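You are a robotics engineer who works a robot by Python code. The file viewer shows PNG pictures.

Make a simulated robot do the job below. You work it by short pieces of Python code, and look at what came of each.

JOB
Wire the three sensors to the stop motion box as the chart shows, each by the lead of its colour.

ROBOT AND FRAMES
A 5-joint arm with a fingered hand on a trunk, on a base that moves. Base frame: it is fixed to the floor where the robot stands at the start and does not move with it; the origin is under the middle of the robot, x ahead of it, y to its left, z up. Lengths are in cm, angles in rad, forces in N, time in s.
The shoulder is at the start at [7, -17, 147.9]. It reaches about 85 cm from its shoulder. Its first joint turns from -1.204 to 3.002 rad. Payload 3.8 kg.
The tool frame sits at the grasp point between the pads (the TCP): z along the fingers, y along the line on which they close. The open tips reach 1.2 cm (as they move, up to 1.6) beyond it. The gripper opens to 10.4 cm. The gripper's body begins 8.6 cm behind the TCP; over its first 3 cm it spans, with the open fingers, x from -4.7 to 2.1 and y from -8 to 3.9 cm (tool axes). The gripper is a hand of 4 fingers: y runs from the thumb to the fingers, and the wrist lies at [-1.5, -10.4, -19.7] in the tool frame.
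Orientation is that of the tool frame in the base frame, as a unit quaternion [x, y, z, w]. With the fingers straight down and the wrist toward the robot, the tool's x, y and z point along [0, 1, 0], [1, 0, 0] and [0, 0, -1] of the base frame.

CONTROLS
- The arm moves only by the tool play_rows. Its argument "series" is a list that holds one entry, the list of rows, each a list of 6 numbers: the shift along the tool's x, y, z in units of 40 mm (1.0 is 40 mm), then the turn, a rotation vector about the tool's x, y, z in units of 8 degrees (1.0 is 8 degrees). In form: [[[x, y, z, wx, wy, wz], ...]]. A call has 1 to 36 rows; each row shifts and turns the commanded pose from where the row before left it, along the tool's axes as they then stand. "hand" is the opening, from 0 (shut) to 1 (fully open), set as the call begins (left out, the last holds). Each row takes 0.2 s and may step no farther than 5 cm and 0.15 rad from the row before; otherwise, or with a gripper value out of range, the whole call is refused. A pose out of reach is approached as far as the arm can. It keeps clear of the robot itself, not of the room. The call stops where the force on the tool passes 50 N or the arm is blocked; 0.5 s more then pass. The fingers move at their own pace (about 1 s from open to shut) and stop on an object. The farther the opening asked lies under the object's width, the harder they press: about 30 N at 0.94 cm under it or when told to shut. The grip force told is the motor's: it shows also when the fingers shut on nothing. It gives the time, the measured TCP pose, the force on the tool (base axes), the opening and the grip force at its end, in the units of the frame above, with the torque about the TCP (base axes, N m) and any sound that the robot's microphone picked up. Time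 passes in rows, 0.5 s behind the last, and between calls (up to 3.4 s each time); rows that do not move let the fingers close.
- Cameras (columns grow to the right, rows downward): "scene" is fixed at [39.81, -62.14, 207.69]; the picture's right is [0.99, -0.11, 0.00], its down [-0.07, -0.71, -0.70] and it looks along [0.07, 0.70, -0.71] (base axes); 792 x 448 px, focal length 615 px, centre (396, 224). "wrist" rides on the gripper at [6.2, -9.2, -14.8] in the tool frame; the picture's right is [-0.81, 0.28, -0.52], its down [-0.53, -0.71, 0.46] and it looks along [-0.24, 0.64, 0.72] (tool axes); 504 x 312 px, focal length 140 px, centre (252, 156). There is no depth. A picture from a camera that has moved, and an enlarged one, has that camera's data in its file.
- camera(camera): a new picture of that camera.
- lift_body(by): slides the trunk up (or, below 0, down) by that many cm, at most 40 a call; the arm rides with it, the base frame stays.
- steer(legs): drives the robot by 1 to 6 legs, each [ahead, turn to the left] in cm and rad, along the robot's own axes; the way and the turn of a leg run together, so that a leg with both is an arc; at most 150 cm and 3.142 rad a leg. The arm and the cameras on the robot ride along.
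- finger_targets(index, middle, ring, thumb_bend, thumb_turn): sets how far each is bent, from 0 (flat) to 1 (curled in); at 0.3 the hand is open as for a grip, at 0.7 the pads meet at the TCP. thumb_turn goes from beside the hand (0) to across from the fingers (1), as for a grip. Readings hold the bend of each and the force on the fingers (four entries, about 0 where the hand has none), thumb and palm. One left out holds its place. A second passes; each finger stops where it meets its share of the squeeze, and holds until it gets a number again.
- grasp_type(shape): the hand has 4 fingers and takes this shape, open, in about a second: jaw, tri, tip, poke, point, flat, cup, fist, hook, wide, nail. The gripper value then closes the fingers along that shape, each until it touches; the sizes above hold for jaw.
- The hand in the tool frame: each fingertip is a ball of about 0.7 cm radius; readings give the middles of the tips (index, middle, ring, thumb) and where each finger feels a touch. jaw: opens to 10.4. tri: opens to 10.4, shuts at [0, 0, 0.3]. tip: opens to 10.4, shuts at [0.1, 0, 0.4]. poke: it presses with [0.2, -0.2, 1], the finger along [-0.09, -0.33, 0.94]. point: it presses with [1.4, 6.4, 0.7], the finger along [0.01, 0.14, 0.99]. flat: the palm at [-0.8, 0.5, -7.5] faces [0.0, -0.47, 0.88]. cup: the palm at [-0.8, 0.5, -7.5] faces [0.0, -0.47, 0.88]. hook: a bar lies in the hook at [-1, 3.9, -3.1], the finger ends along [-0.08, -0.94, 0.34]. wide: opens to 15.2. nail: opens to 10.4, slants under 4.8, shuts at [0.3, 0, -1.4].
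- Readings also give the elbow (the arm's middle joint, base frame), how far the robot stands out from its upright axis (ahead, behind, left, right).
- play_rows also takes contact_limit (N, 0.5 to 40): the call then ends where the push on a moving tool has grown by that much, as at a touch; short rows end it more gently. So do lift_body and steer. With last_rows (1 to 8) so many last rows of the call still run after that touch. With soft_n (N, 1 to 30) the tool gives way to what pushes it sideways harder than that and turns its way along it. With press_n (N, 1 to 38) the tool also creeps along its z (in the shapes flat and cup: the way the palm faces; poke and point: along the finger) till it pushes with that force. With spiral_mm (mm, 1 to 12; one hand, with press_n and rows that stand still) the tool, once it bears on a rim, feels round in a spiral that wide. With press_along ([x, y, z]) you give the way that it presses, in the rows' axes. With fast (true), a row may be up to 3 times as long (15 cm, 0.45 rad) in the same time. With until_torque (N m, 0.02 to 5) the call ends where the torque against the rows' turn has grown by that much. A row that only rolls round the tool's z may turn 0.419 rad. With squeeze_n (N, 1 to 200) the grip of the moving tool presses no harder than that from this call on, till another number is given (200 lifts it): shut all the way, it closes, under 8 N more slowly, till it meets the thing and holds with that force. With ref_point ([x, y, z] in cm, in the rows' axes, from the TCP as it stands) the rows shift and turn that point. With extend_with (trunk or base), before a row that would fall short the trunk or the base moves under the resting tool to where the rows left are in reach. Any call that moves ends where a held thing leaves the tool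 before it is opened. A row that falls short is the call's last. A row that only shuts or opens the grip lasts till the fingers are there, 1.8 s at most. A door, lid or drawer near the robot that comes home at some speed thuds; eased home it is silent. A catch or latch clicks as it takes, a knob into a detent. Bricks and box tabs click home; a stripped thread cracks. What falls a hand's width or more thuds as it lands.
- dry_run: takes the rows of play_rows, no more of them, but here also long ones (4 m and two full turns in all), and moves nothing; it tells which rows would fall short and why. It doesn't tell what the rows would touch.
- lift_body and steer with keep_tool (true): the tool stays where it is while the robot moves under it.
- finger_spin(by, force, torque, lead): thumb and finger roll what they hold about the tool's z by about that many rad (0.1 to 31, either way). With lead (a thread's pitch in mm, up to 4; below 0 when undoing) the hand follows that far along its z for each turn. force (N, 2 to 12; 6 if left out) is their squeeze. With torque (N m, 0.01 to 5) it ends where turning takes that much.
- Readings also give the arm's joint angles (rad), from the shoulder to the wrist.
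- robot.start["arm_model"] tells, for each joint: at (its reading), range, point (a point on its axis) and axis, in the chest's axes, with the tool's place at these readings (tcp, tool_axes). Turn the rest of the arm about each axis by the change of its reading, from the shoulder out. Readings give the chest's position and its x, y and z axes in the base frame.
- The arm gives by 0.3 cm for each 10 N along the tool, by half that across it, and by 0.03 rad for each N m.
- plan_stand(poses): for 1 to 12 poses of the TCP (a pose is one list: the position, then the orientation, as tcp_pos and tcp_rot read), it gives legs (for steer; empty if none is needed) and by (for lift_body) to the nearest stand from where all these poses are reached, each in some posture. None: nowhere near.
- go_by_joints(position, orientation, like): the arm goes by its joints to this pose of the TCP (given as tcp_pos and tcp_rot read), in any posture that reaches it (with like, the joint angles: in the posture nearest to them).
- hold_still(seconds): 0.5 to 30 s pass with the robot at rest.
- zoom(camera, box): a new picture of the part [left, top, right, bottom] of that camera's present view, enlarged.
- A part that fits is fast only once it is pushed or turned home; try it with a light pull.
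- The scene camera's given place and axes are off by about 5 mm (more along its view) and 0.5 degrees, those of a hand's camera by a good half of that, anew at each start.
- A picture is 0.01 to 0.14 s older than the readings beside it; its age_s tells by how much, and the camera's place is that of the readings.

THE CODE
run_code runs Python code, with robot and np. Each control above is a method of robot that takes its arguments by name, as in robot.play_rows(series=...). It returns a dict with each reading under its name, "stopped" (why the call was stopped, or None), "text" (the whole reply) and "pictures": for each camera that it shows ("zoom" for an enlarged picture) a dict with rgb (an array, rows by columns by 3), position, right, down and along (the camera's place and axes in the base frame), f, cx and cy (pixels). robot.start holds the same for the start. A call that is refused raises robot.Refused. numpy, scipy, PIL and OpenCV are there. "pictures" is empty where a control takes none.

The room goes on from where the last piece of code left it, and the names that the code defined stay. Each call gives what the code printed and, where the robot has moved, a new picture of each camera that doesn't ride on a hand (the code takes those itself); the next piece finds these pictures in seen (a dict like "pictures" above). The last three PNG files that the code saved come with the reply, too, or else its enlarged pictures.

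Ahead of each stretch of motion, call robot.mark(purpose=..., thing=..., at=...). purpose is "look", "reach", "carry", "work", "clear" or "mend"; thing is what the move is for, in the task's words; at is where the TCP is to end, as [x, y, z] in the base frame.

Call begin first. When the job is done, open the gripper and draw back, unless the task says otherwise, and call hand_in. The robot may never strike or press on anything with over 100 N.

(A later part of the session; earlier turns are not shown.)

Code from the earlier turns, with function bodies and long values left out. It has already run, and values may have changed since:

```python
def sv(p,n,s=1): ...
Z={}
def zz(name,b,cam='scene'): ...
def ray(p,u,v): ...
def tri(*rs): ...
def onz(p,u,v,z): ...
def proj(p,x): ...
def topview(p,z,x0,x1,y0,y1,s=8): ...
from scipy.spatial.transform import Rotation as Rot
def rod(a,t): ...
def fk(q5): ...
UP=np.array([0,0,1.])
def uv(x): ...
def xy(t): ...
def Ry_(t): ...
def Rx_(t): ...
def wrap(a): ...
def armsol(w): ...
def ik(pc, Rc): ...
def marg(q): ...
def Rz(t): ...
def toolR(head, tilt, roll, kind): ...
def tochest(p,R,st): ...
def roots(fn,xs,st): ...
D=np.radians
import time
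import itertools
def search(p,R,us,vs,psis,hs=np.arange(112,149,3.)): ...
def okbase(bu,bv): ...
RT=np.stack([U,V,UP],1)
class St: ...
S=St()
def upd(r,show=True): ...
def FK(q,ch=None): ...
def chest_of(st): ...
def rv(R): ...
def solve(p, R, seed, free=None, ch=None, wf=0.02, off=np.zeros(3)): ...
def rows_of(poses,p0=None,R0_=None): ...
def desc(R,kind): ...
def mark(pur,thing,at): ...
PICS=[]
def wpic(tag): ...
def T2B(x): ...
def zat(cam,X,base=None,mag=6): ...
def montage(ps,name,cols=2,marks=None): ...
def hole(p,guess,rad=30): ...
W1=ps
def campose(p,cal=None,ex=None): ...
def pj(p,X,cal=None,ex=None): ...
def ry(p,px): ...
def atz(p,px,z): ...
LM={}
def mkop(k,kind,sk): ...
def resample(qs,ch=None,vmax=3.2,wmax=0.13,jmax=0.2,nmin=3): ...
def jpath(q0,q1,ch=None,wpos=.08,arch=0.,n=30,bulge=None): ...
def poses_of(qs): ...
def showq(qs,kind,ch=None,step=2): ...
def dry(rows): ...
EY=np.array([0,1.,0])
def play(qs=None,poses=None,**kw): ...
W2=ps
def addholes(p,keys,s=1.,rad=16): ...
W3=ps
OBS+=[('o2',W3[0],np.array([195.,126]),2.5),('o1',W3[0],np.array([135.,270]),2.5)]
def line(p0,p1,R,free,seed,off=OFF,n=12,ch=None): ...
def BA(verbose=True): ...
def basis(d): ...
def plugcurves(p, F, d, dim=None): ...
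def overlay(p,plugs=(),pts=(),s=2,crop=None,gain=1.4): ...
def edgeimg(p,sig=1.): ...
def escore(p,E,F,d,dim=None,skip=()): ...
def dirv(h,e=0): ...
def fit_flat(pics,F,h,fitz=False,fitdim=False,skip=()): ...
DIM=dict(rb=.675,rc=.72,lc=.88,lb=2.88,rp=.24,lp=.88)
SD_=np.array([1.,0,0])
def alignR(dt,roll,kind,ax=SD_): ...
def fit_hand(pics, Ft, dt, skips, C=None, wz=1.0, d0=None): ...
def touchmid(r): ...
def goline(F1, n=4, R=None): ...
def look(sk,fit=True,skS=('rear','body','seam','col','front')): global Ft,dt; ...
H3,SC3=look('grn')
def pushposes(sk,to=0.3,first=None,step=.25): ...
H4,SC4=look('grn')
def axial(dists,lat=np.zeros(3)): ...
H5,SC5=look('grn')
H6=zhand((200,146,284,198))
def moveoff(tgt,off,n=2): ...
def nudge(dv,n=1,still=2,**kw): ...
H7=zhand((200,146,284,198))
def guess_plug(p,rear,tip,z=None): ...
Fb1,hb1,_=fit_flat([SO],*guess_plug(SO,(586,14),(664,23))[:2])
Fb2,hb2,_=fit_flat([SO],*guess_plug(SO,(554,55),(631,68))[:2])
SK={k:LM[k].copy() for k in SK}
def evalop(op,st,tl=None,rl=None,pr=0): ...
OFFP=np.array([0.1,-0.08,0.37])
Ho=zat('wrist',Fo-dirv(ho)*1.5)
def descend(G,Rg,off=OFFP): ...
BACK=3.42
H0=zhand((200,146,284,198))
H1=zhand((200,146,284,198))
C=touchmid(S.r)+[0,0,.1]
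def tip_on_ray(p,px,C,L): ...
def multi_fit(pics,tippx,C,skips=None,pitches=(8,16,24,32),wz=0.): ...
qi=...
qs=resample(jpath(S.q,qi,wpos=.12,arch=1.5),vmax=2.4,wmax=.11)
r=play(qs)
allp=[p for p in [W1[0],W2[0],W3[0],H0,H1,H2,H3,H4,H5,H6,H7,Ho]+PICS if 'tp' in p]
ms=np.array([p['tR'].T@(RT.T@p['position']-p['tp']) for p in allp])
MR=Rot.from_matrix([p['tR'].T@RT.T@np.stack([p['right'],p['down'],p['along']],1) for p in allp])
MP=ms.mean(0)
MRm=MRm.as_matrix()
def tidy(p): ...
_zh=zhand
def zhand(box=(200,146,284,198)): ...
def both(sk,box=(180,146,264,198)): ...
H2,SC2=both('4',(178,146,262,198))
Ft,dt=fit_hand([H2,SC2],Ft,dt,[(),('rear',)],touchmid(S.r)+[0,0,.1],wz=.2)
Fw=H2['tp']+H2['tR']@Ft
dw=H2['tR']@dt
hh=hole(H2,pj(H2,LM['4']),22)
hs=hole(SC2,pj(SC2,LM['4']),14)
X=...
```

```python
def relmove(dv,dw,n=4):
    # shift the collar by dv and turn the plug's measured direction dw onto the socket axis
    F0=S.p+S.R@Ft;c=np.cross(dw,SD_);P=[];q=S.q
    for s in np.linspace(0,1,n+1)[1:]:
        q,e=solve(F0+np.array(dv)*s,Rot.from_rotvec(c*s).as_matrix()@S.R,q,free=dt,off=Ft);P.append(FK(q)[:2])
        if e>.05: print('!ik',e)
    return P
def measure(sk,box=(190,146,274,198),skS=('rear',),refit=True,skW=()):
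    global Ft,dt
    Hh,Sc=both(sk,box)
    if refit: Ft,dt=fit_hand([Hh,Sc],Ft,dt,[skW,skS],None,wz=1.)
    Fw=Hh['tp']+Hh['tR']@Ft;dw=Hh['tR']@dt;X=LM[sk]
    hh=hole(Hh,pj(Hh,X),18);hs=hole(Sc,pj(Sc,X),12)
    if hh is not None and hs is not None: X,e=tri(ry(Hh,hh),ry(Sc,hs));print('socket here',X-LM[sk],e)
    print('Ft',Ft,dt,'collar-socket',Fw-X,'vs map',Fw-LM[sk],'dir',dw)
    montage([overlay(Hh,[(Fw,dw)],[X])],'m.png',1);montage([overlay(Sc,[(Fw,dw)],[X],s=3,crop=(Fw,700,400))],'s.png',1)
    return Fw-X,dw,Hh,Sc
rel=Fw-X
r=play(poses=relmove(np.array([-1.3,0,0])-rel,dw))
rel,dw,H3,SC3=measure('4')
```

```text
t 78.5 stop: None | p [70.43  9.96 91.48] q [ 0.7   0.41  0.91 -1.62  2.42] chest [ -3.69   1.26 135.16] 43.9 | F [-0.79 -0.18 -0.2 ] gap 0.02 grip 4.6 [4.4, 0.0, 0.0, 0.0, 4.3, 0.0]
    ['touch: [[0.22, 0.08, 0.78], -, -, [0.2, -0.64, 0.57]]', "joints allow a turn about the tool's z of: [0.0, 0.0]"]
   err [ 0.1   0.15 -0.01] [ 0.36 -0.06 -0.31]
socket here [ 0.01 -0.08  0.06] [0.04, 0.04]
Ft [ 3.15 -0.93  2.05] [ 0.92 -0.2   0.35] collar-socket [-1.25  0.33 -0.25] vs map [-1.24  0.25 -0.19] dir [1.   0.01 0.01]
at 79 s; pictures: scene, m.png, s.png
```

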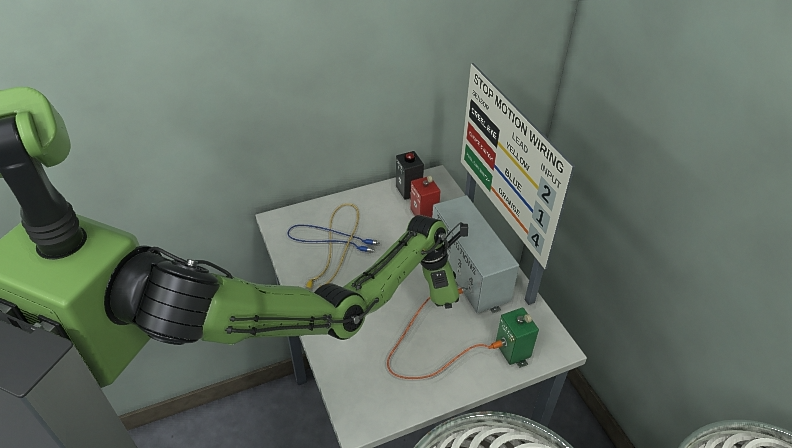

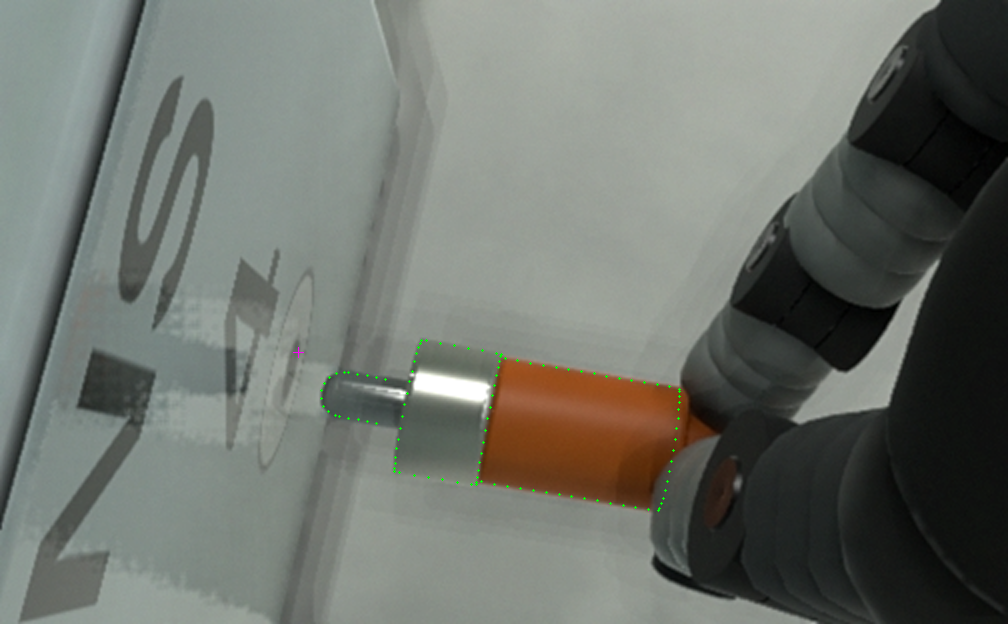

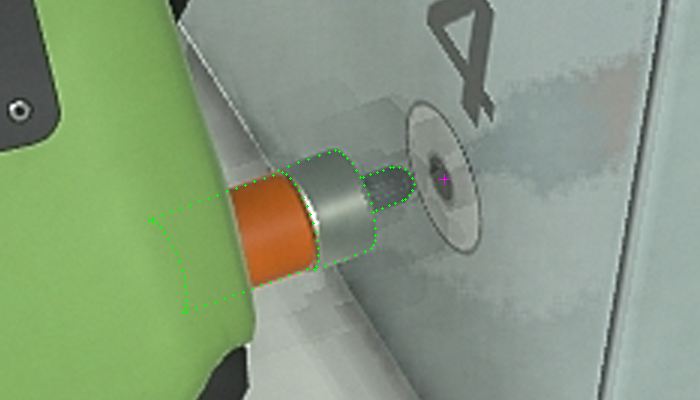

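```python
hs=hole(SC3,pj(SC3,LM['4']),12);print(hs,pj(SC3,LM['4']))
X,e=tri(ry(H3,(144.2,184.2)),ry(SC3,pj(SC3,LM['4'])+[-.2,0]));Fw=H3['tp']+H3['tR']@Ft;print(X-LM['4'],e,Fw-X)
rel=Fw-X
```

```text
[424.7  252.92] [424.52 252.75]
[ 0.09  0.1  -0.17] [0.02, 0.02] [-1.33  0.15 -0.02]
at 79 s; pictures: none, as the robot has not moved
```

```python
mark('work','orange lead into input 4',LM['4']-[3.5,0,0])
def push(lat,dist,limit,first=.2,step=.22,still=0):
    P=axial([first],lat=np.array([0,lat[0],lat[1]]))
    for s in np.arange(first+step,dist+1e-6,step): P+=axial([s],lat=np.array([0,lat[0],lat[1]]))
    r=play(poses=P+[P[-1]]*still,contact_limit=limit)
    if 'mean force' in r: print('   MEAN F',RT.T@np.array(r['mean force']))
    print('   moment',RT.T@np.array(r['moment']),r['fingertips'][0],r['fingertips'][3]);return r
r=push((-.14,0.02),1.75,7)
rel,dw,H4,SC4=measure('4',box=(196,152,280,204),skS=('rear','pin','tip'),skW=('pin','tip'))
```

```text
t 80.6 stop: stopped in row 8: the force on the tool changed by as much as was asked; the commanded pose now lies on the row's line, as far along as the tool got | p [71.37  9.53 91.65] q [ 0.75  0.42  0.81 -1.58  2.4 ] chest [ -3.8    1.09 135.28] 43.9 | F [-1.43  0.12  0.2 ] gap 0.02 grip 4.8 [5.3, 0.0, 0.0, 0.0, 4.1, 0.0]
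    ['touch: [[0.2, 0.11, 0.63], -, -, [0.08, -0.64, 0.53]]', "joints allow a turn about the tool's z of: [0.0, 0.0]", "stopped in row 8: the force on the tool changed by as much as was asked; the commanded pose now lies on the row's line, as far along as the tool got"]
   err [-0.8  -0.29  0.16] [-0.64  0.12  0.1 ]
   moment [ 0.01 -0.    0.  ] [0.21, 0.53, 0.48] [-0.09, -1.0, 0.32]
Ft [ 2.95 -1.03  1.95] [ 0.9  -0.25  0.35] collar-socket [-0.45 -0.08 -0.02] vs map [-0.45 -0.08 -0.02] dir [1.   0.05 0.03]
at 81 s; pictures: scene, m.png, s.png
```

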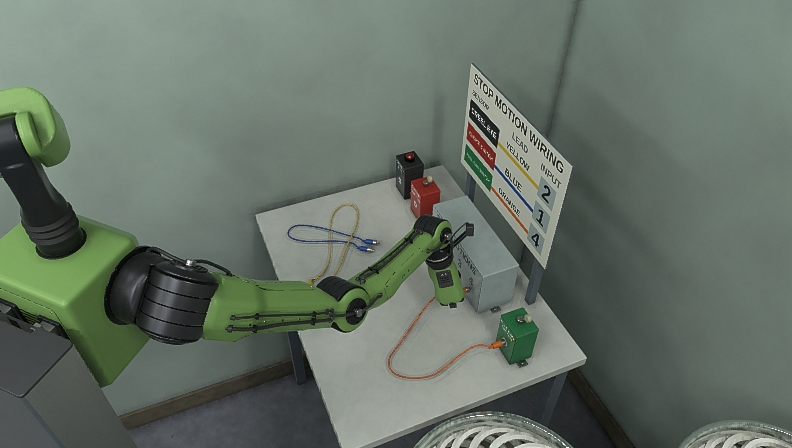

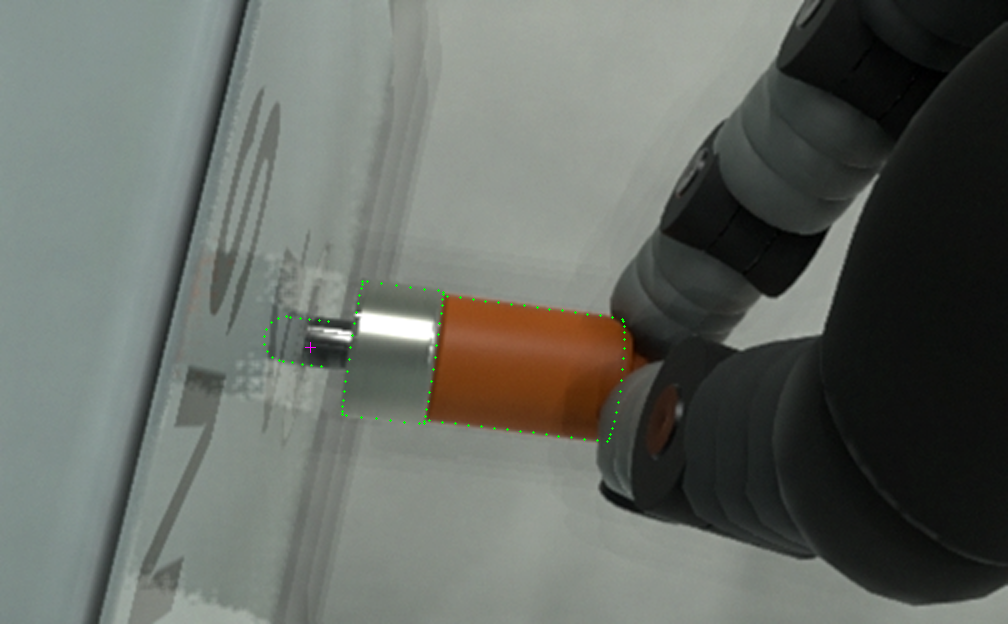

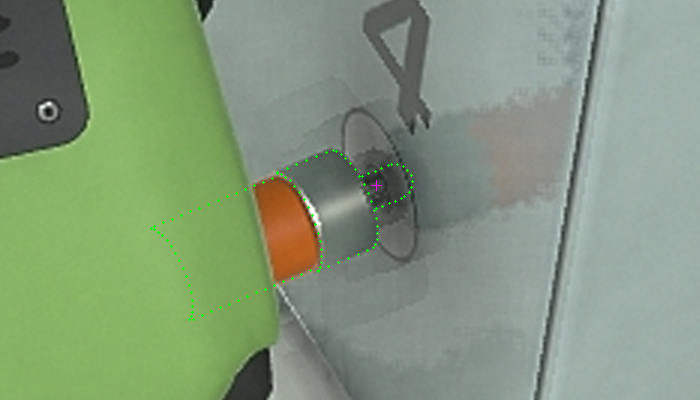

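```python
r=push((.3,0.05),1.1,14,first=.22,still=2)
rel,dw,H4,SC4=measure('4',box=(196,152,280,204),skS=('rear','pin','tip'),skW=('pin','tip'))
```

```text
t 82.7 stop: stopped in row 7: the force on the tool changed by as much as was asked; the commanded pose now lies on the row's line, as far along as the tool got | p [71.82  9.86 91.5 ] q [ 0.81  0.42  0.71 -1.53  2.39] chest [ -4.02   1.14 135.24] 43.9 | F [-9.28 -0.93  1.1 ] gap 0.02 grip 4.6 [9.5, 0.0, 0.0, 0.1, 5.2, 0.0]
    ['mean force: [-14.03, -6.55, 1.37]', 'touch: [[0.45, 0.32, 0.72], -, -, [0.08, -0.49, 0.59]]', "joints allow a turn about the tool's z of: [0.0, 0.0]", 'heard: snap', "stopped in row 7: the force on the tool changed by as much as was asked; the commanded pose now lies on the row's line, as far along as the tool got"]
   err [-0.65  0.04 -0.19] [-0.55 -0.38  0.44]
   MEAN F [-15.33  -2.16   1.37]
   moment [ 0.01  0.03 -0.03] [0.15, 0.69, 0.51] [-0.23, -0.8, 0.22]
Ft [ 2.95 -0.85  1.76] [ 0.93 -0.21  0.31] collar-socket [-0.01  0.03 -0.1 ] vs map [-0.01  0.03 -0.1 ] dir [ 1.   -0.    0.04]
at 83 s; pictures: scene, m.png, s.png
```

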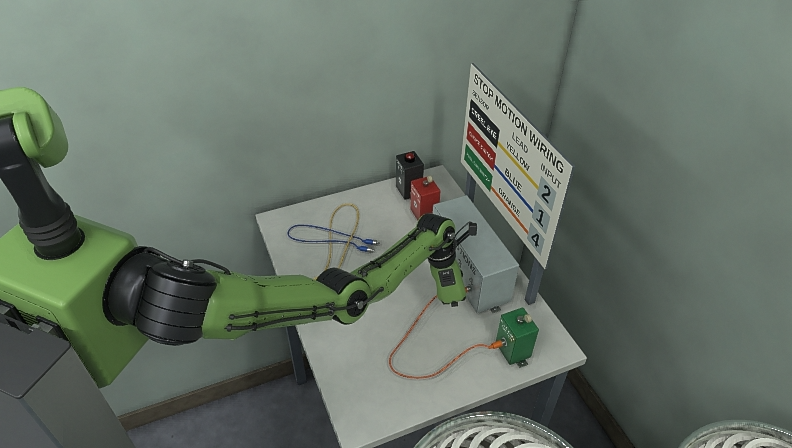

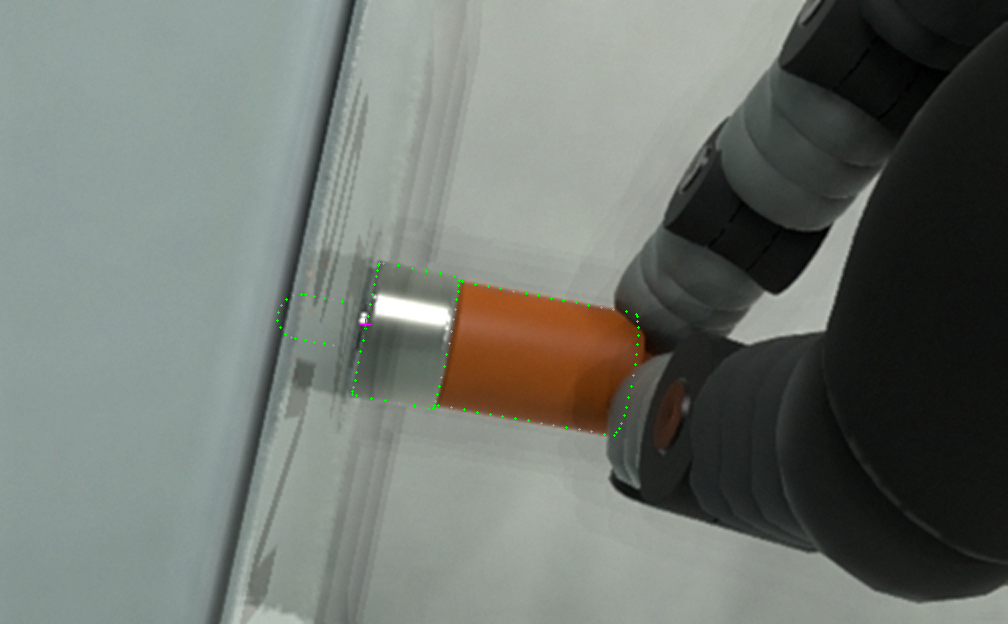

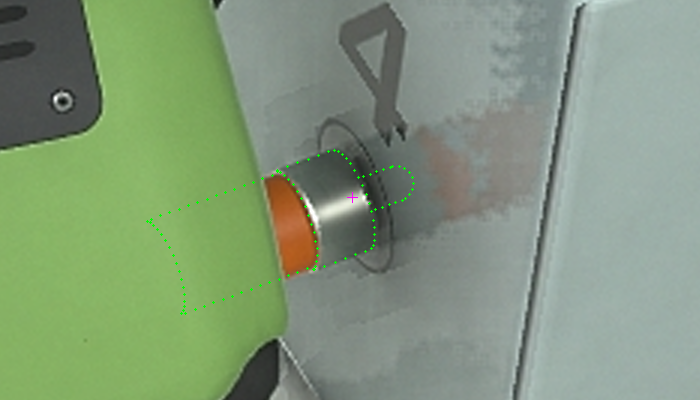

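```python
r=nudge([-1.0,0,0],n=2,still=3)
rel,dw,H4,SC4=measure('4',box=(196,152,280,204),skS=('rear','pin','tip'),skW=('pin','tip'))
sv(zat('scene',[48,36,87],mag=4),'t.png')
```

```text
t 84.1 stop: None | p [71.24  9.99 91.52] q [ 0.77  0.41  0.78 -1.58  2.4 ] chest [ -3.78   1.14 135.17] 43.9 | F [ 0.38 -1.48  1.8 ] gap 0.02 grip 11.6 [0.1, 0.0, 0.1, 0.1, 0.0, 0.0]
    ['mean force: [1.41, -1.06, 2.13]', "joints allow a turn about the tool's z of: [0.0, 0.0]"]
   err [0.42 0.12 0.01] [ 0.18 -0.17  0.16]
   MEAN F [ 1.04 -1.43  2.13]
   moment [-0.   -0.01 -0.01] [0.26, 0.11, 0.3] [0.07, -0.55, 0.17]
Ft [ 2.69 -0.74  1.79] [ 0.95 -0.22  0.19] collar-socket [-0.9   0.15 -0.21] vs map [-0.9   0.15 -0.21] dir [ 0.99 -0.04  0.15]
at 84 s; pictures: scene, m.png, s.png, t.png
```

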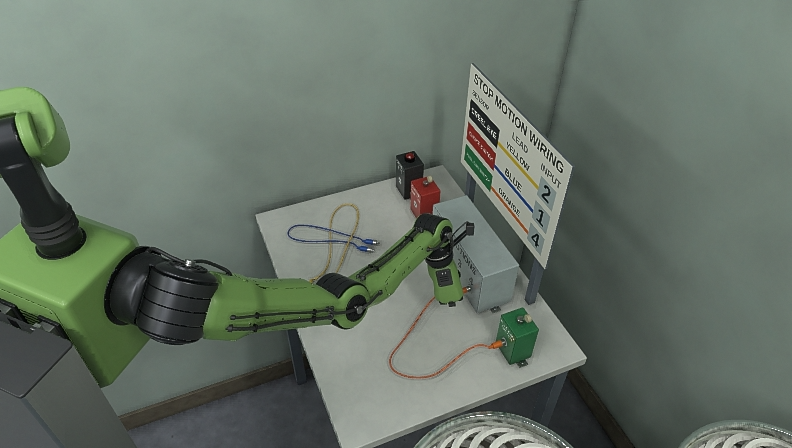

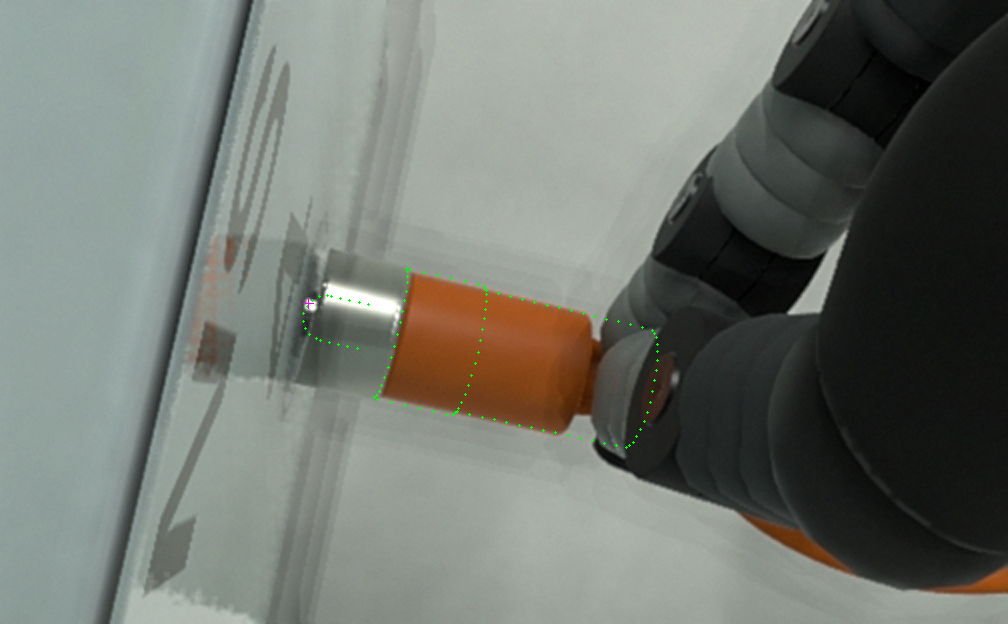

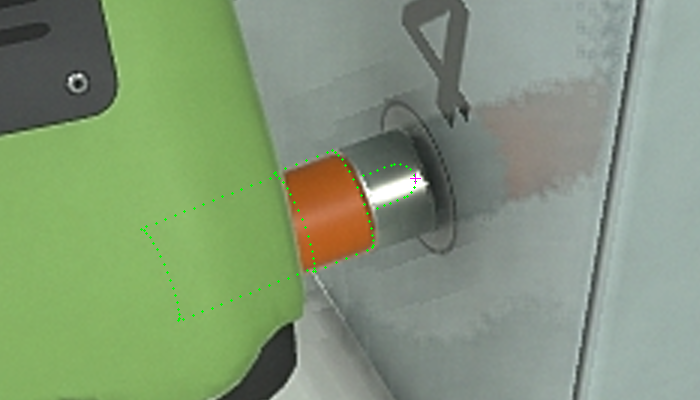

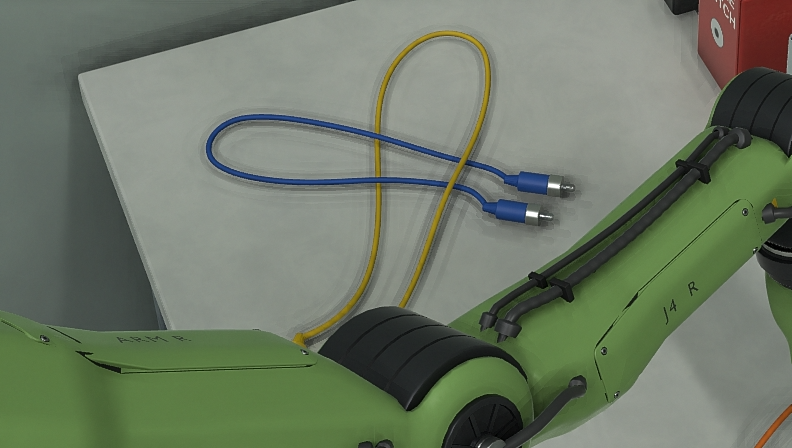

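```python
ZP=86.8
for k in SK: LM[k]=LM[k]+[.06,.07,-.13]
SK={k:LM[k].copy() for k in SK}
SB=zat('scene',[57,37,87])
Fb1,hb1,_=fit_flat([SB],Fb1*[1,1,0]+[.1,.2,ZP],hb1);Fb2,hb2,_=fit_flat([SB],Fb2*[1,1,0]+[.1,.2,ZP],hb2);print(Fb1,np.degrees(hb1),Fb2,np.degrees(hb2))
montage([overlay(SB,[(Fb1,dirv(hb1)),(Fb2,dirv(hb2))],s=3,crop=(Fb2,900,600))],'s.png',1)
def opof(F,h,kind,sk): return (kind,(F-BACK*dirv(h))[:2],np.degrees(h),sk)
t=time.time();RB={}
for nm,op in (('b2-1',opof(Fb2,hb2,'B','1')),('b1-red',opof(Fb1,hb1,'B','red'))):
    o=[]
    for st in itertools.product(range(-12,9,3),range(-9,16,3),range(45,111,5),(129,132,135,138)):
        for r in evalop(op,(st[0],st[1],D(st[2]),st[3]),tl=[27,34,41],rl=np.arange(-70,31,10),pr=2): o.append((st,)+r)
    o.sort(key=lambda r:-r[1]);RB[nm]=o;print(nm,len(o),time.time()-t)
    for r in o[:14]:print('  ',r)
```

```text
[61.41 37.37 86.8 ] -31.42394886864408 [59.11 35.54 86.8 ] -30.640581884444437
b2-1 282 11.618926048278809
   ((-3, 3, 75, 132), 0.87, 27, 29, 0, 0, array([ 0.05,  0.63,  1.62, -1.13,  0.26]), array([-0.27,  1.09,  0.99,  0.44,  0.7 ]))
   ((-6, -6, 85, 129), 0.86, 32, 23, 0, 0, array([ 0.19,  0.74,  1.4 , -1.14,  0.29]), array([-0.28,  1.19,  0.89,  0.29,  0.77]))
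   ((-3, -6, 85, 132), 0.85, 28, 24, 0, 0, array([ 0.14,  0.69,  1.42, -1.11,  0.35]), array([-0.3 ,  1.14,  0.93,  0.31,  0.77]))
   ((-6, 3, 75, 129), 0.84, 31, 27, 0, 0, array([ 0.1 ,  0.68,  1.61, -1.17,  0.22]), array([-0.26,  1.15,  0.98,  0.39,  0.7 ]))
   ((-3, -9, 85, 129), 0.84, 28, 27, 0, 0, array([ 0.26,  0.67,  1.39, -1.17,  0.28]), array([-0.25,  1.16,  0.96,  0.28,  0.8 ]))
   ((-9, 12, 70, 129), 0.82, 36, 27, 0, 0, array([-0.05,  0.77,  1.7 , -1.1 ,  0.24]), array([-0.24,  1.14,  0.86,  0.53,  0.6 ]))
   ((-6, 6, 75, 132), 0.82, 31, 28, 0, 0, array([-0.01,  0.71,  1.61, -1.08,  0.3 ]), array([-0.25,  1.09,  0.85,  0.52,  0.64]))
   ((-6, -3, 85, 132), 0.8, 32, 21, 0, 0, array([ 0.07,  0.76,  1.41, -1.07,  0.38]), array([-0.3 ,  1.15,  0.83,  0.35,  0.72]))
   ((-6, 12, 70, 132), 0.8, 32, 29, 0, 0, array([-0.1 ,  0.72,  1.71, -1.07,  0.29]), array([-0.26,  1.09,  0.87,  0.59,  0.61]))
   ((-3, -3, 85, 135), 0.8, 27, 23, 0, 0, array([ 0.04,  0.71,  1.42, -1.03,  0.43]), array([-0.3 ,  1.09,  0.83,  0.4 ,  0.72]))
   ((-9, 6, 75, 129), 0.79, 35, 27, 0, 0, array([ 0.03,  0.76,  1.59, -1.12,  0.25]), array([-0.21,  1.13,  0.83,  0.49,  0.63]))
   ((-6, 9, 70, 129), 0.79, 33, 25, 0, 0, array([ 0.01,  0.69,  1.73, -1.17,  0.2 ]), array([-0.32,  1.18,  1.05,  0.4 ,  0.68]))
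   ((-9, 12, 75, 132), 0.78, 36, 17, 0, 0, array([-0.2 ,  0.87,  1.64, -1.01,  0.45]), array([-0.37,  1.18,  0.82,  0.48,  0.63]))
   ((-6, -9, 90, 129), 0.78, 34, 18, 0, 0, array([ 0.18,  0.79,  1.32, -1.13,  0.35]), array([-0.37,  1.25,  0.88,  0.21,  0.83]))
b1-red 345 22.07679295539856
   ((0, 3, 90, 135), 0.89, 31, 21, 0, 0, array([-0.26,  0.88,  1.58, -1.08,  0.72]), array([-0.24,  1.06,  0.94,  0.14,  0.66]))
   ((-3, 6, 85, 132), 0.88, 35, 23, 0, 0, array([-0.22,  0.9 ,  1.63, -1.12,  0.61]), array([-0.19,  1.08,  0.97,  0.16,  0.6 ]))
   ((0, 6, 85, 135), 0.88, 29, 26, 0, 0, array([-0.24,  0.84,  1.64, -1.07,  0.65]), array([-0.19,  1.01,  0.94,  0.26,  0.62]))
   ((3, 0, 90, 135), 0.88, 28, 25, 0, 0, array([-0.17,  0.8 ,  1.59, -1.12,  0.66]), array([-0.2 ,  1.02,  0.99,  0.14,  0.67]))
   ((-3, 3, 90, 132), 0.87, 37, 18, 0, 0, array([-0.24,  0.94,  1.57, -1.14,  0.68]), array([-0.24,  1.12,  0.95,  0.07,  0.64]))
   ((0, 0, 95, 135), 0.87, 33, 16, 0, 0, array([-0.27,  0.91,  1.52, -1.1 ,  0.78]), array([-0.28,  1.1 ,  0.9 ,  0.07,  0.69]))
   ((3, -3, 95, 135), 0.87, 30, 20, 0, 0, array([-0.17,  0.84,  1.52, -1.13,  0.72]), array([-0.23,  1.06,  0.95,  0.06,  0.71]))
   ((-3, 0, 95, 132), 0.86, 39, 14, 0, 0, array([-0.26,  0.98,  1.5 , -1.15,  0.73]), array([-0.27,  1.15,  0.9 ,  0.01,  0.66]))
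   ((-6, 6, 85, 129), 0.85, 40, 22, 0, 0, array([-0.19,  0.96,  1.61, -1.16,  0.56]), array([-0.16,  1.12,  0.95,  0.11,  0.56]))
   ((-6, 9, 80, 129), 0.85, 38, 28, 0, 0, array([-0.16,  0.91,  1.66, -1.15,  0.48]), array([-0.09,  1.06,  0.94,  0.23,  0.52]))
   ((3, -6, 100, 135), 0.85, 32, 17, 0, 0, array([-0.17,  0.88,  1.44, -1.14,  0.76]), array([-0.25,  1.09,  0.89,  0.  ,  0.72]))
   ((6, -9, 100, 135), 0.85, 29, 21, 0, 0, array([-0.08,  0.82,  1.43, -1.16,  0.71]), array([-0.18,  1.05,  0.91,  0.02,  0.72]))
   ((-6, 9, 85, 132), 0.83, 38, 21, 0, 0, array([-0.32,  0.99,  1.6 , -1.06,  0.69]), array([-0.19,  1.09,  0.86,  0.22,  0.57]))
   ((-3, 9, 80, 132), 0.83, 33, 29, 0, 0, array([-0.19,  0.85,  1.68, -1.11,  0.53]), array([-0.12,  1.01,  0.95,  0.28,  0.55]))
at 84 s; pictures: s.png
```

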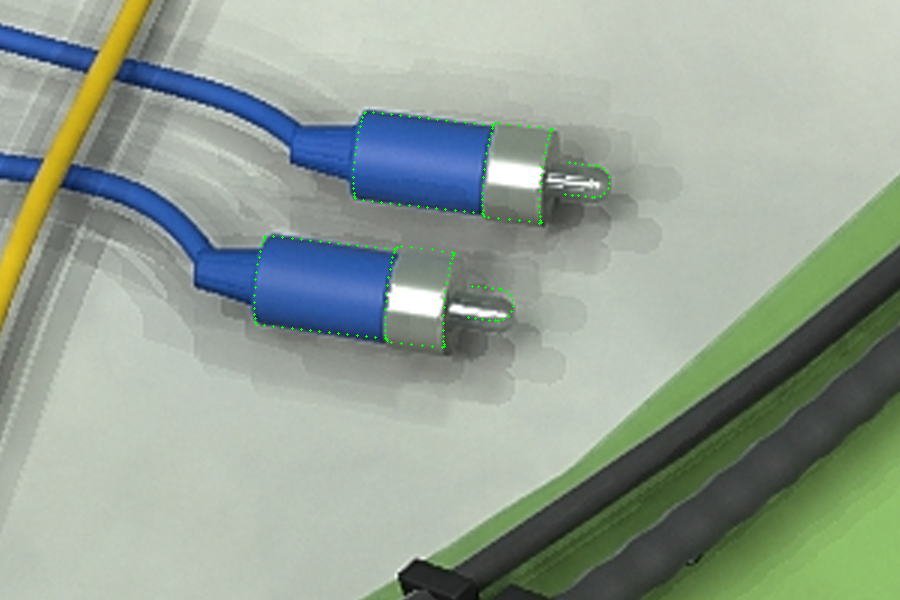

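```python
CAMS=campose(SB)[0]
def segd(p0,p1,q0,q1):
    a=np.linspace(0,1,60)[:,None];P=p0+(p1-p0)*a;d=q1-q0;t=np.clip((P-q0)@d/(d@d+1e-9),0,1);return np.linalg.norm(P-(q0+t[:,None]*d),axis=1).min()
def caps(q,ch=None):
    t,R,pts=FK(q,ch);T=lambda *x:t+R@np.array(x)
    return {'upper':(pts[1],pts[2],6),'fore':(pts[2],pts[3],4.6),'wrist':(pts[3],T(-1.5,-5.5,-13.2),4.4),'palm1':(T(-2.7,-3.5,-11),T(-2.9,2,-6.5),2.0),'palm2':(T(0,-3.5,-11),T(.3,2,-6.5),2.1),
            'thumb':(T(0,-3.6,-6),T(0,-2.2,-1.6),1.1),'ring':(T(-3.2,2.6,-6),T(-2.9,2,-2.4),.95),'cam':(T(7,-10.5,-16.5),T(3,-10,-17),2.3)}
def vis(X,q,ch=None):
    d=(CAMS-X)/np.linalg.norm(CAMS-X);c={k:segd(X,X+d*80,a,b)-r for k,(a,b,r) in caps(q,ch).items()};k=min(c,key=c.get);return k,round(c[k],1)
def wallgap(q,ch=None): return round(min(62.5-max(a[1],b[1])-r for a,b,r in caps(q,ch).values()),1),round(min(min(a[2],b[2])-r-86 for k,(a,b,r) in caps(q,ch).items() if k not in('thumb','ring')),1)
for pos in [(-3.7,1.2),(-6,-4)]:
 for ps in (70,75,80,85,90,95):
  for hh in (135,131):
    st=(*pos,D(ps),hh);ch=chest_of(st)
    for nm,op,F in (('b2',opof(Fb2,hb2,'B','1'),Fb2),('b1',opof(Fb1,hb1,'B','red'),Fb1)):
        for r in evalop(op,st,tl=[24,31,38,45],rl=np.arange(-80,41,10),pr=2):
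            print(pos,ps,hh,nm,r[:3],'q4',r[6][2],'vis pick',vis(F+UP*3,solve(FK(r[5],ch)[0]+UP*3,FK(r[5],ch)[1],r[5],free=EY,ch=ch)[0],ch),'ins',vis(SK[op[3]],r[6],ch),'gaps',wallgap(r[5],ch),wallgap(r[6],ch))
```

```text
(-3.7, 1.2) 75 131 b2 (0.25, 27, -50) q4 0.28 vis pick ('ring', np.float64(3.6)) ins ('thumb', np.float64(2.3)) gaps (np.float64(20.0), np.float64(4.7)) (np.float64(22.5), np.float64(5.0))
(-3.7, 1.2) 75 131 b2 (0.82, 27, 37) q4 0.85 vis pick ('ring', np.float64(3.6)) ins ('palm1', np.float64(-0.4)) gaps (np.float64(20.0), np.float64(4.7)) (np.float64(33.8), np.float64(5.7))
(-3.7, 1.2) 80 131 b2 (0.63, 30, 13) q4 1.13 vis pick ('thumb', np.float64(3.4)) ins ('wrist', np.float64(-0.6)) gaps (np.float64(19.8), np.float64(4.7)) (np.float64(31.6), np.float64(8.7))
(-3.7, 1.2) 85 135 b2 (0.62, 30, 10) q4 0.99 vis pick ('thumb', np.float64(3.4)) ins ('wrist', np.float64(-0.5)) gaps (np.float64(19.7), np.float64(4.8)) (np.float64(31.1), np.float64(9.0))
(-3.7, 1.2) 85 131 b1 (0.56, 34, 39) q4 0.59 vis pick ('ring', np.float64(3.7)) ins ('palm1', np.float64(0.7)) gaps (np.float64(17.9), np.float64(4.0)) (np.float64(18.9), np.float64(4.2))
(-3.7, 1.2) 90 135 b2 (0.32, 32, -4) q4 1.06 vis pick ('thumb', np.float64(3.6)) ins ('wrist', np.float64(2.1)) gaps (np.float64(19.6), np.float64(4.4)) (np.float64(29.6), np.float64(8.4))
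(-3.7, 1.2) 90 131 b1 (0.84, 37, 22) q4 0.87 vis pick ('thumb', np.float64(3.7)) ins ('wrist', np.float64(1.0)) gaps (np.float64(17.6), np.float64(4.0)) (np.float64(17.4), np.float64(7.4))
(-3.7, 1.2) 95 135 b1 (0.6, 36, 20) q4 0.63 vis pick ('thumb', np.float64(3.7)) ins ('wrist', np.float64(0.9)) gaps (np.float64(17.5), np.float64(4.2)) (np.float64(17.1), np.float64(8.0))
(-3.7, 1.2) 95 131 b1 (0.79, 41, 10) q4 0.96 vis pick ('thumb', np.float64(3.9)) ins ('wrist', np.float64(2.4)) gaps (np.float64(17.1), np.float64(4.0)) (np.float64(15.9), np.float64(8.2))
(-6, -4) 85 131 b2 (0.83, 32, 21) q4 0.86 vis pick ('thumb', np.float64(3.8)) ins ('wrist', np.float64(-0.2)) gaps (np.float64(19.6), np.float64(4.4)) (np.float64(32.2), np.float64(8.9))
(-6, -4) 90 135 b2 (0.59, 32, 20) q4 0.62 vis pick ('thumb', np.float64(3.2)) ins ('wrist', np.float64(-0.4)) gaps (np.float64(19.9), np.float64(4.5)) (np.float64(32.2), np.float64(8.9))
(-6, -4) 90 131 b2 (0.51, 36, 5) q4 0.99 vis pick ('thumb', np.float64(3.8)) ins ('wrist', np.float64(1.3)) gaps (np.float64(19.3), np.float64(4.5)) (np.float64(30.5), np.float64(8.4))
(-6, -4) 95 135 b2 (0.6, 35, 5) q4 0.78 vis pick ('thumb', np.float64(3.8)) ins ('wrist', np.float64(0.8)) gaps (np.float64(19.5), np.float64(4.1)) (np.float64(31.0), np.float64(8.2))
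at 84 s; pictures: none, as the robot has not moved
```

```python
stB=(S.cp[0],S.cp[1],D(88),S.cp[2]);chB=chest_of(stB)
print(evalop(opof(Fb2,hb2,'B','1'),stB,tl=[24,31,38,45],rl=np.arange(-80,41,10),pr=2))
Gb=Fb2-BACK*dirv(hb2);Rg=toolR(hb2,D(31),D(2),'B');print(desc(Rg,'B'))
qp,e=solve(Gb,Rg,np.array([-.2,.85,1.55,-1.1,.6]),free=EY,off=OFFP,ch=chB);print(qp,e,desc(FK(qp,chB)[1],'B'))
qh,e=solve(Gb+[-3,-1,10],Rg,qp,free=EY,off=OFFP,ch=chB);print(qh,e,desc(FK(qh,chB)[1],'B'))
qu,e=solve(S.p+[-2,0,4],S.R,S.q,free=dt)
qs=resample(jpath(S.q,qu,n=4)+jpath(qu,qh,wpos=.06,arch=1.)[1:],vmax=3.4,wmax=.14);showq(qs,'B',step=2)
print([max(max(a[0],b[0])+r for a,b,r in caps(q).values()).round(0) for q in qs]);print([wallgap(q)[1] for q in qs])
for ps in (44,55,66,77,88):
    ch=chest_of((S.cp[0],S.cp[1],D(ps),S.cp[2]));print(ps,FK(qh,ch)[0],FK(qh,ch)[2][2],max(max(a[0],b[0])+r for a,b,r in caps(qh,ch).values()).round(1),wallgap(qh,ch))
print('machine',atz(Z['w4'],(381,183),0),atz(Z['w4'],(352,312),0))
dry(rows_of(poses_of(qs)))
```

```text
[(0.47, 31, 3, 0, 0, array([-0.19,  0.85,  1.53, -1.04,  0.63]), array([-0.68,  1.3 ,  1.02,  0.14,  0.91]))]
{'yhead': np.float64(59.4), 'yroll': np.float64(2.0), 'tilt': np.float64(31.0)}
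[-0.19  0.84  1.53 -1.04  0.62] 9.194685772845585e-07 {'yhead': np.float64(59.4), 'yroll': np.float64(2.0), 'tilt': np.float64(31.0)}
[-0.24  0.98  1.89 -1.44  0.63] 0.0032270751231004936 {'yhead': np.float64(59.4), 'yroll': np.float64(2.0), 'tilt': np.float64(40.2)}
[70.81 10.   92.41] [-103.1, -25.2, -14.6] el [ 39.   0. 115.] wr [ 65.  13. 114.] [ 0.75  0.42  0.85 -1.63  2.41]
[69.16  8.83 95.55] [-97.4, -22.4, -15.6] el [ 38.  -2. 113.] wr [ 63.  12. 117.] [ 0.66  0.45  1.1  -1.79  2.32]
[68.74  5.74 95.71] [-82.6, -16.7, -16.4] el [ 37.  -6. 111.] wr [ 61.   9. 116.] [ 0.55  0.51  1.25 -1.78  2.08]
[68.12  2.82 95.92] [-68.7, -10.0, -15.4] el [ 36.  -9. 111.] wr [ 59.   7. 116.] [ 0.44  0.57  1.39 -1.75  1.85]
[67.32  0.05 96.18] [-55.5, -2.9, -12.0] el [ 35. -13. 110.] wr [ 57.   5. 116.] [ 0.33  0.63  1.51 -1.7   1.64]
[66.4  -2.58 96.43] [-42.5, 3.5, -6.0] el [ 34. -16. 110.] wr [ 55.   3. 115.] [ 0.22  0.7   1.61 -1.65  1.44]
[65.39 -5.08 96.67] [-29.2, 8.2, 2.4] el [ 33. -19. 111.] wr [ 54.   1. 115.] [ 0.12  0.76  1.69 -1.6   1.26]
[64.34 -7.47 96.87] [-15.8, 10.3, 12.7] el [ 33. -22. 112.] wr [ 52.  -1. 114.] [ 0.01  0.83  1.76 -1.55  1.07]
[63.27 -9.73 97.02] [-2.7, 9.4, 23.8] el [ 32. -24. 114.] wr [ 50.  -3. 114.] [-0.09  0.89  1.82 -1.51  0.9 ]
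[ 62.2  -11.89  97.12] [9.3, 5.4, 34.7] el [ 32. -27. 115.] wr [ 49.  -4. 113.] [-0.19  0.95  1.87 -1.46  0.72]
[ 61.61 -13.02  97.15] [15.3, 2.0, 40.2] el [ 31. -28. 116.] wr [ 48.  -5. 113.] [-0.24  0.98  1.89 -1.44  0.63]
[ 61.61 -13.02  97.15] [15.3, 2.0, 40.2] el [ 31. -28. 116.] wr [ 48.  -5. 113.] [-0.24  0.98  1.89 -1.44  0.63]
[np.float64(76.0), np.float64(75.0), np.float64(74.0), np.float64(73.0), np.float64(72.0), np.float64(71.0), np.float64(70.0), np.float64(70.0), np.float64(70.0), np.float64(70.0), np.float64(69.0), np.float64(69.0), np.float64(69.0), np.float64(68.0), np.float64(68.0), np.float64(67.0), np.float64(67.0), np.float64(66.0), np.float64(65.0), np.float64(65.0), np.float64(65.0)]
[np.float64(8.6), np.float64(10.9), np.float64(11.9), np.float64(12.1), np.float64(12.3), np.float64(12.6), np.float64(13.0), np.float64(13.4), np.float64(13.8), np.float64(14.3), np.float64(14.7), np.float64(15.1), np.float64(15.3), np.float64(15.3), np.float64(15.3), np.float64(15.2), np.float64(15.0), np.float64(14.7), np.float64(14.4), np.float64(14.0), np.float64(13.9)]
44 [ 61.63 -12.97  97.15] [ 31.47 -27.7  116.25] 64.8 (np.float64(60.6), np.float64(13.9))
55 [63.12 -0.23 97.15] [ 36.32 -20.44 116.25] 66.0 (np.float64(50.9), np.float64(13.9))
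66 [62.15 12.56 97.15] [ 39.7  -12.39 116.25] 65.0 (np.float64(41.5), np.float64(13.9))
77 [58.75 24.93 97.15] [ 41.48  -3.85 116.25] 61.4 (np.float64(31.2), np.float64(13.9))
88 [53.07 36.43 97.15] [ 41.6    4.88 116.25] 55.5 (np.float64(20.1), np.float64(13.9))
machine [ 22.71 -53.17   0.  ] [-10.39 -53.     0.  ]
DRY: every row is in reach
fingertips at the last pose, as now bent (base frame): [[62.8, 5.5, 96.6], [60.9, 7.4, 101.5], [61.1, 6.7, 103.2], [62.3, 5.1, 96.8]]
at 84 s; pictures: scene
```

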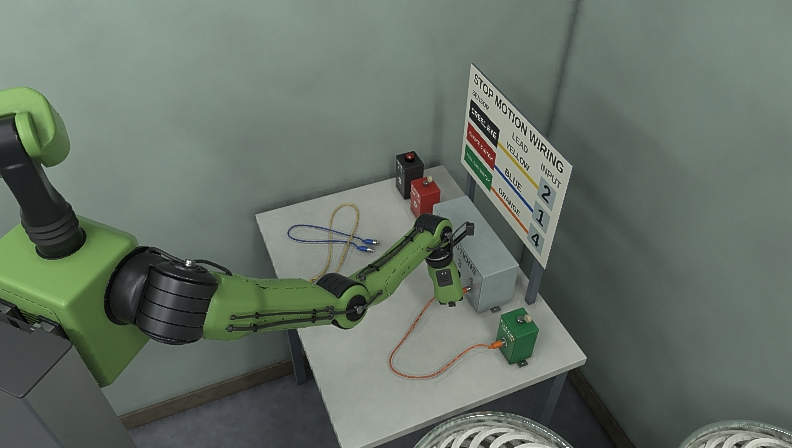

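```python
mark('reach','blue lead, first plug',Gb)
r=play(qs,hand=0.19);print(r['fingertips'])
upd(robot.steer(legs=[[0,float(D(44.5))]]))
p=wpic('b_hover');p['cam']='wrist';tidy(p);sv(p,'w.png',2)
Hb=tidy(zat('wrist',Fb2-dirv(hb2),p));SB=zat('scene',Fb2)
montage([overlay(Hb,[(Fb1,dirv(hb1)),(Fb2,dirv(hb2))],[Gb])],'m.png',1);SY=zat('scene',[41,26,87]);montage([SB,SY],'s.png',1)
```

```text
t 88.8 stop: None | p [ 61.72 -13.17  97.08] q [-0.26  0.99  1.89 -1.43  0.64] chest [ -3.74   1.15 135.17] 43.9 | F [-0.07  0.12  0.3 ] gap 1.89 grip 0.1 [0.0, 0.1, 0.0, 0.0, 0.0, 0.1]
    ["joints allow a turn about the tool's z of: [0.0, 0.0]"]
   err [ 0.1  -0.15 -0.07] [-0.29  0.01 -0.23]
[[-0.01, 1.6, 0.43], [-0.92, -0.27, -4.78], [-2.57, -0.67, -5.61], [-0.11, -1.68, 0.26]]
t 91.2 stop: None | p [53.98 35.38 97.01] q [-0.25  0.99  1.89 -1.43  0.64] chest [ -3.86   1.12 135.26] 86.9 | F [ 1.02 -0.42  0.2 ] gap 1.89 grip 0.1 [0.0, 0.0, 0.1, 0.0, 0.1, 0.1]
at 91 s; pictures: scene, w.png, m.png, s.png
```

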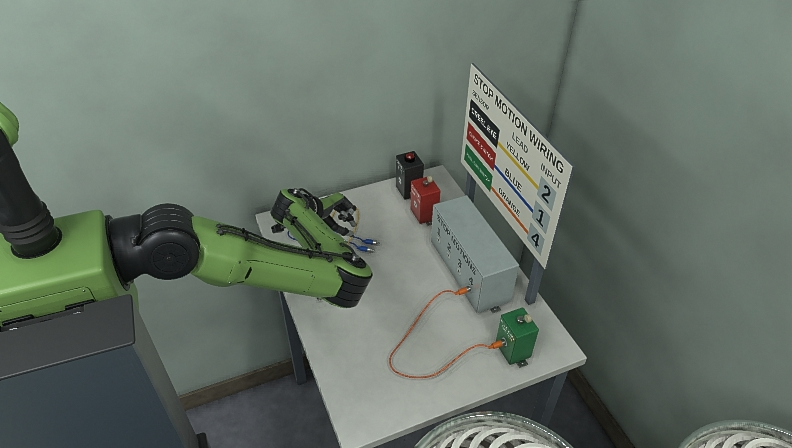

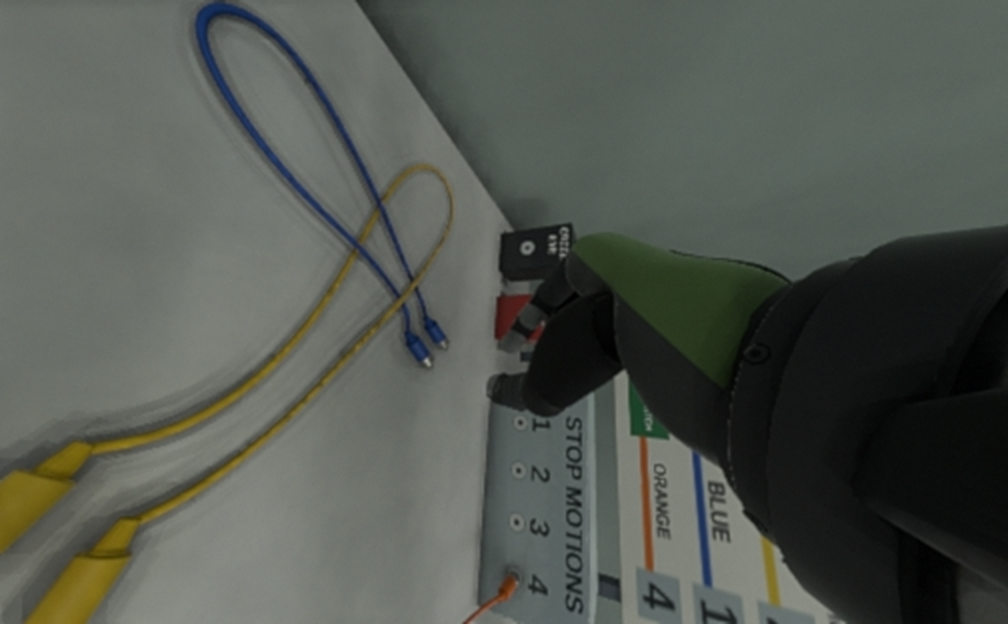

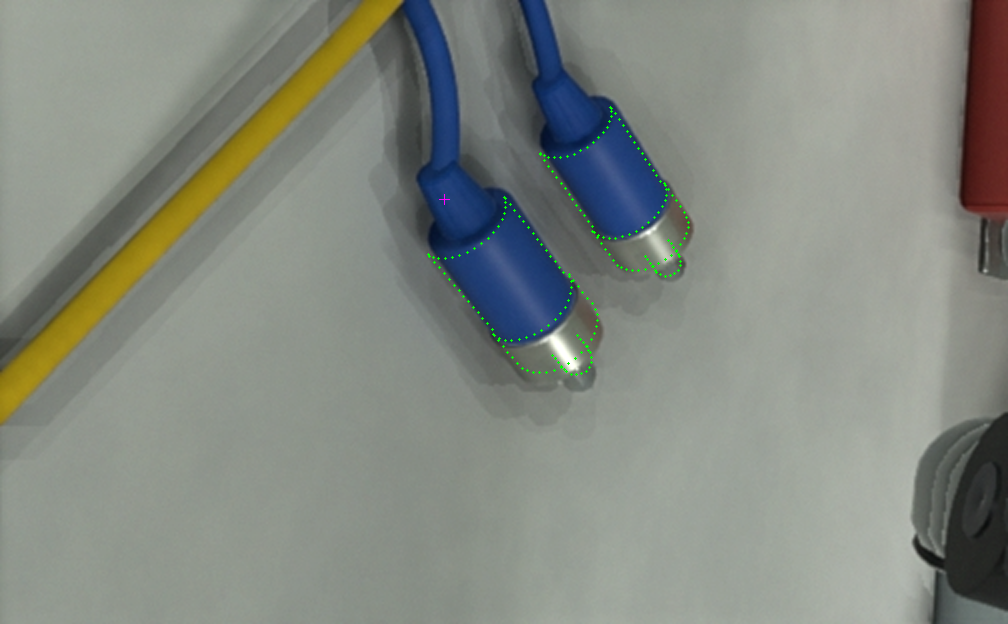

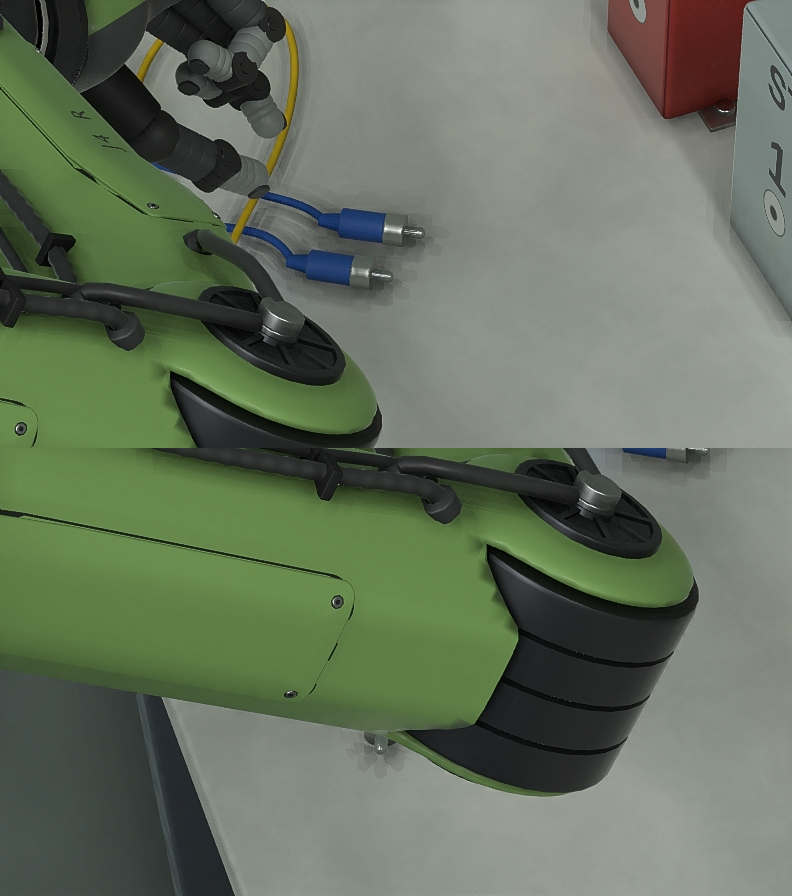

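```python
Ha=tidy(zat('wrist',LM['2'],p));Hk=tidy(zat('wrist',LM['blk'],p))
addholes(Ha,['1','2','3']);addholes(Hk,['blk'])
OBS.append(('4',H3,np.array([144.2,184.2]),1.5))
BA();SK={k:LM[k].copy() for k in SK}
F,h,_=fit_flat([Hb,SB],Fb2,hb2,fitz=True,skip=('rear',));print('free z',F,np.degrees(h))
Fb2,hb2,_=fit_flat([Hb,SB],Fb2,hb2,skip=('rear',));print(Fb2,np.degrees(hb2))
Fb1,hb1,_=fit_flat([Hb,SB],Fb1,hb1,skip=('rear',));print(Fb1,np.degrees(hb1))
ft=[S.p+S.R@np.array(t) for t in S.r['fingertips']]
montage([overlay(SB,[(Fb1,dirv(hb1)),(Fb2,dirv(hb2))],[ft[0],ft[3]],s=3,crop=(Fb2+[-3,0,3],1000,800))],'s.png',1)
```

```text
2 [257.82 152.71] [259.97 152.01]
blk [259.89 150.34] [261.87 149.42]
cost 16.3 n 91 scene [ 0.52 -0.27 -0.65] [ 0.65  0.19 -0.3 ] wrist [-0.41  0.17  0.05] [-0.09  0.15  0.1 ]
{'1': array([75.54, 28.24, 91.02]), '2': array([75.51, 22.25, 91.02]), '3': array([75.48, 16.24, 91.02]), '4': array([75.48, 10.27, 91.02]), 'b1': array([61.69, 38.68, 86.86]), 'b2': array([59.39, 35.58, 86.86]), 'blk': array([75.65, 54.24, 91.03]), 'grn': array([75.39, -6.78, 91.04]), 'o1': array([45.08, 19.78, 86.88]), 'o2': array([49.16, 19.87, 86.88]), 'red': array([75.6 , 43.24, 91.03]), 'y1': array([38.22, 28.1 , 86.86]), 'y2': array([41.43, 25.92, 86.87])}
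big []
free z [59.14 35.45 86.85] -32.10208445707912
[59.17 35.47 86.8 ] -32.136988703200224
[61.5  37.41 86.8 ] -30.544332276077046
at 91 s; pictures: s.png
```

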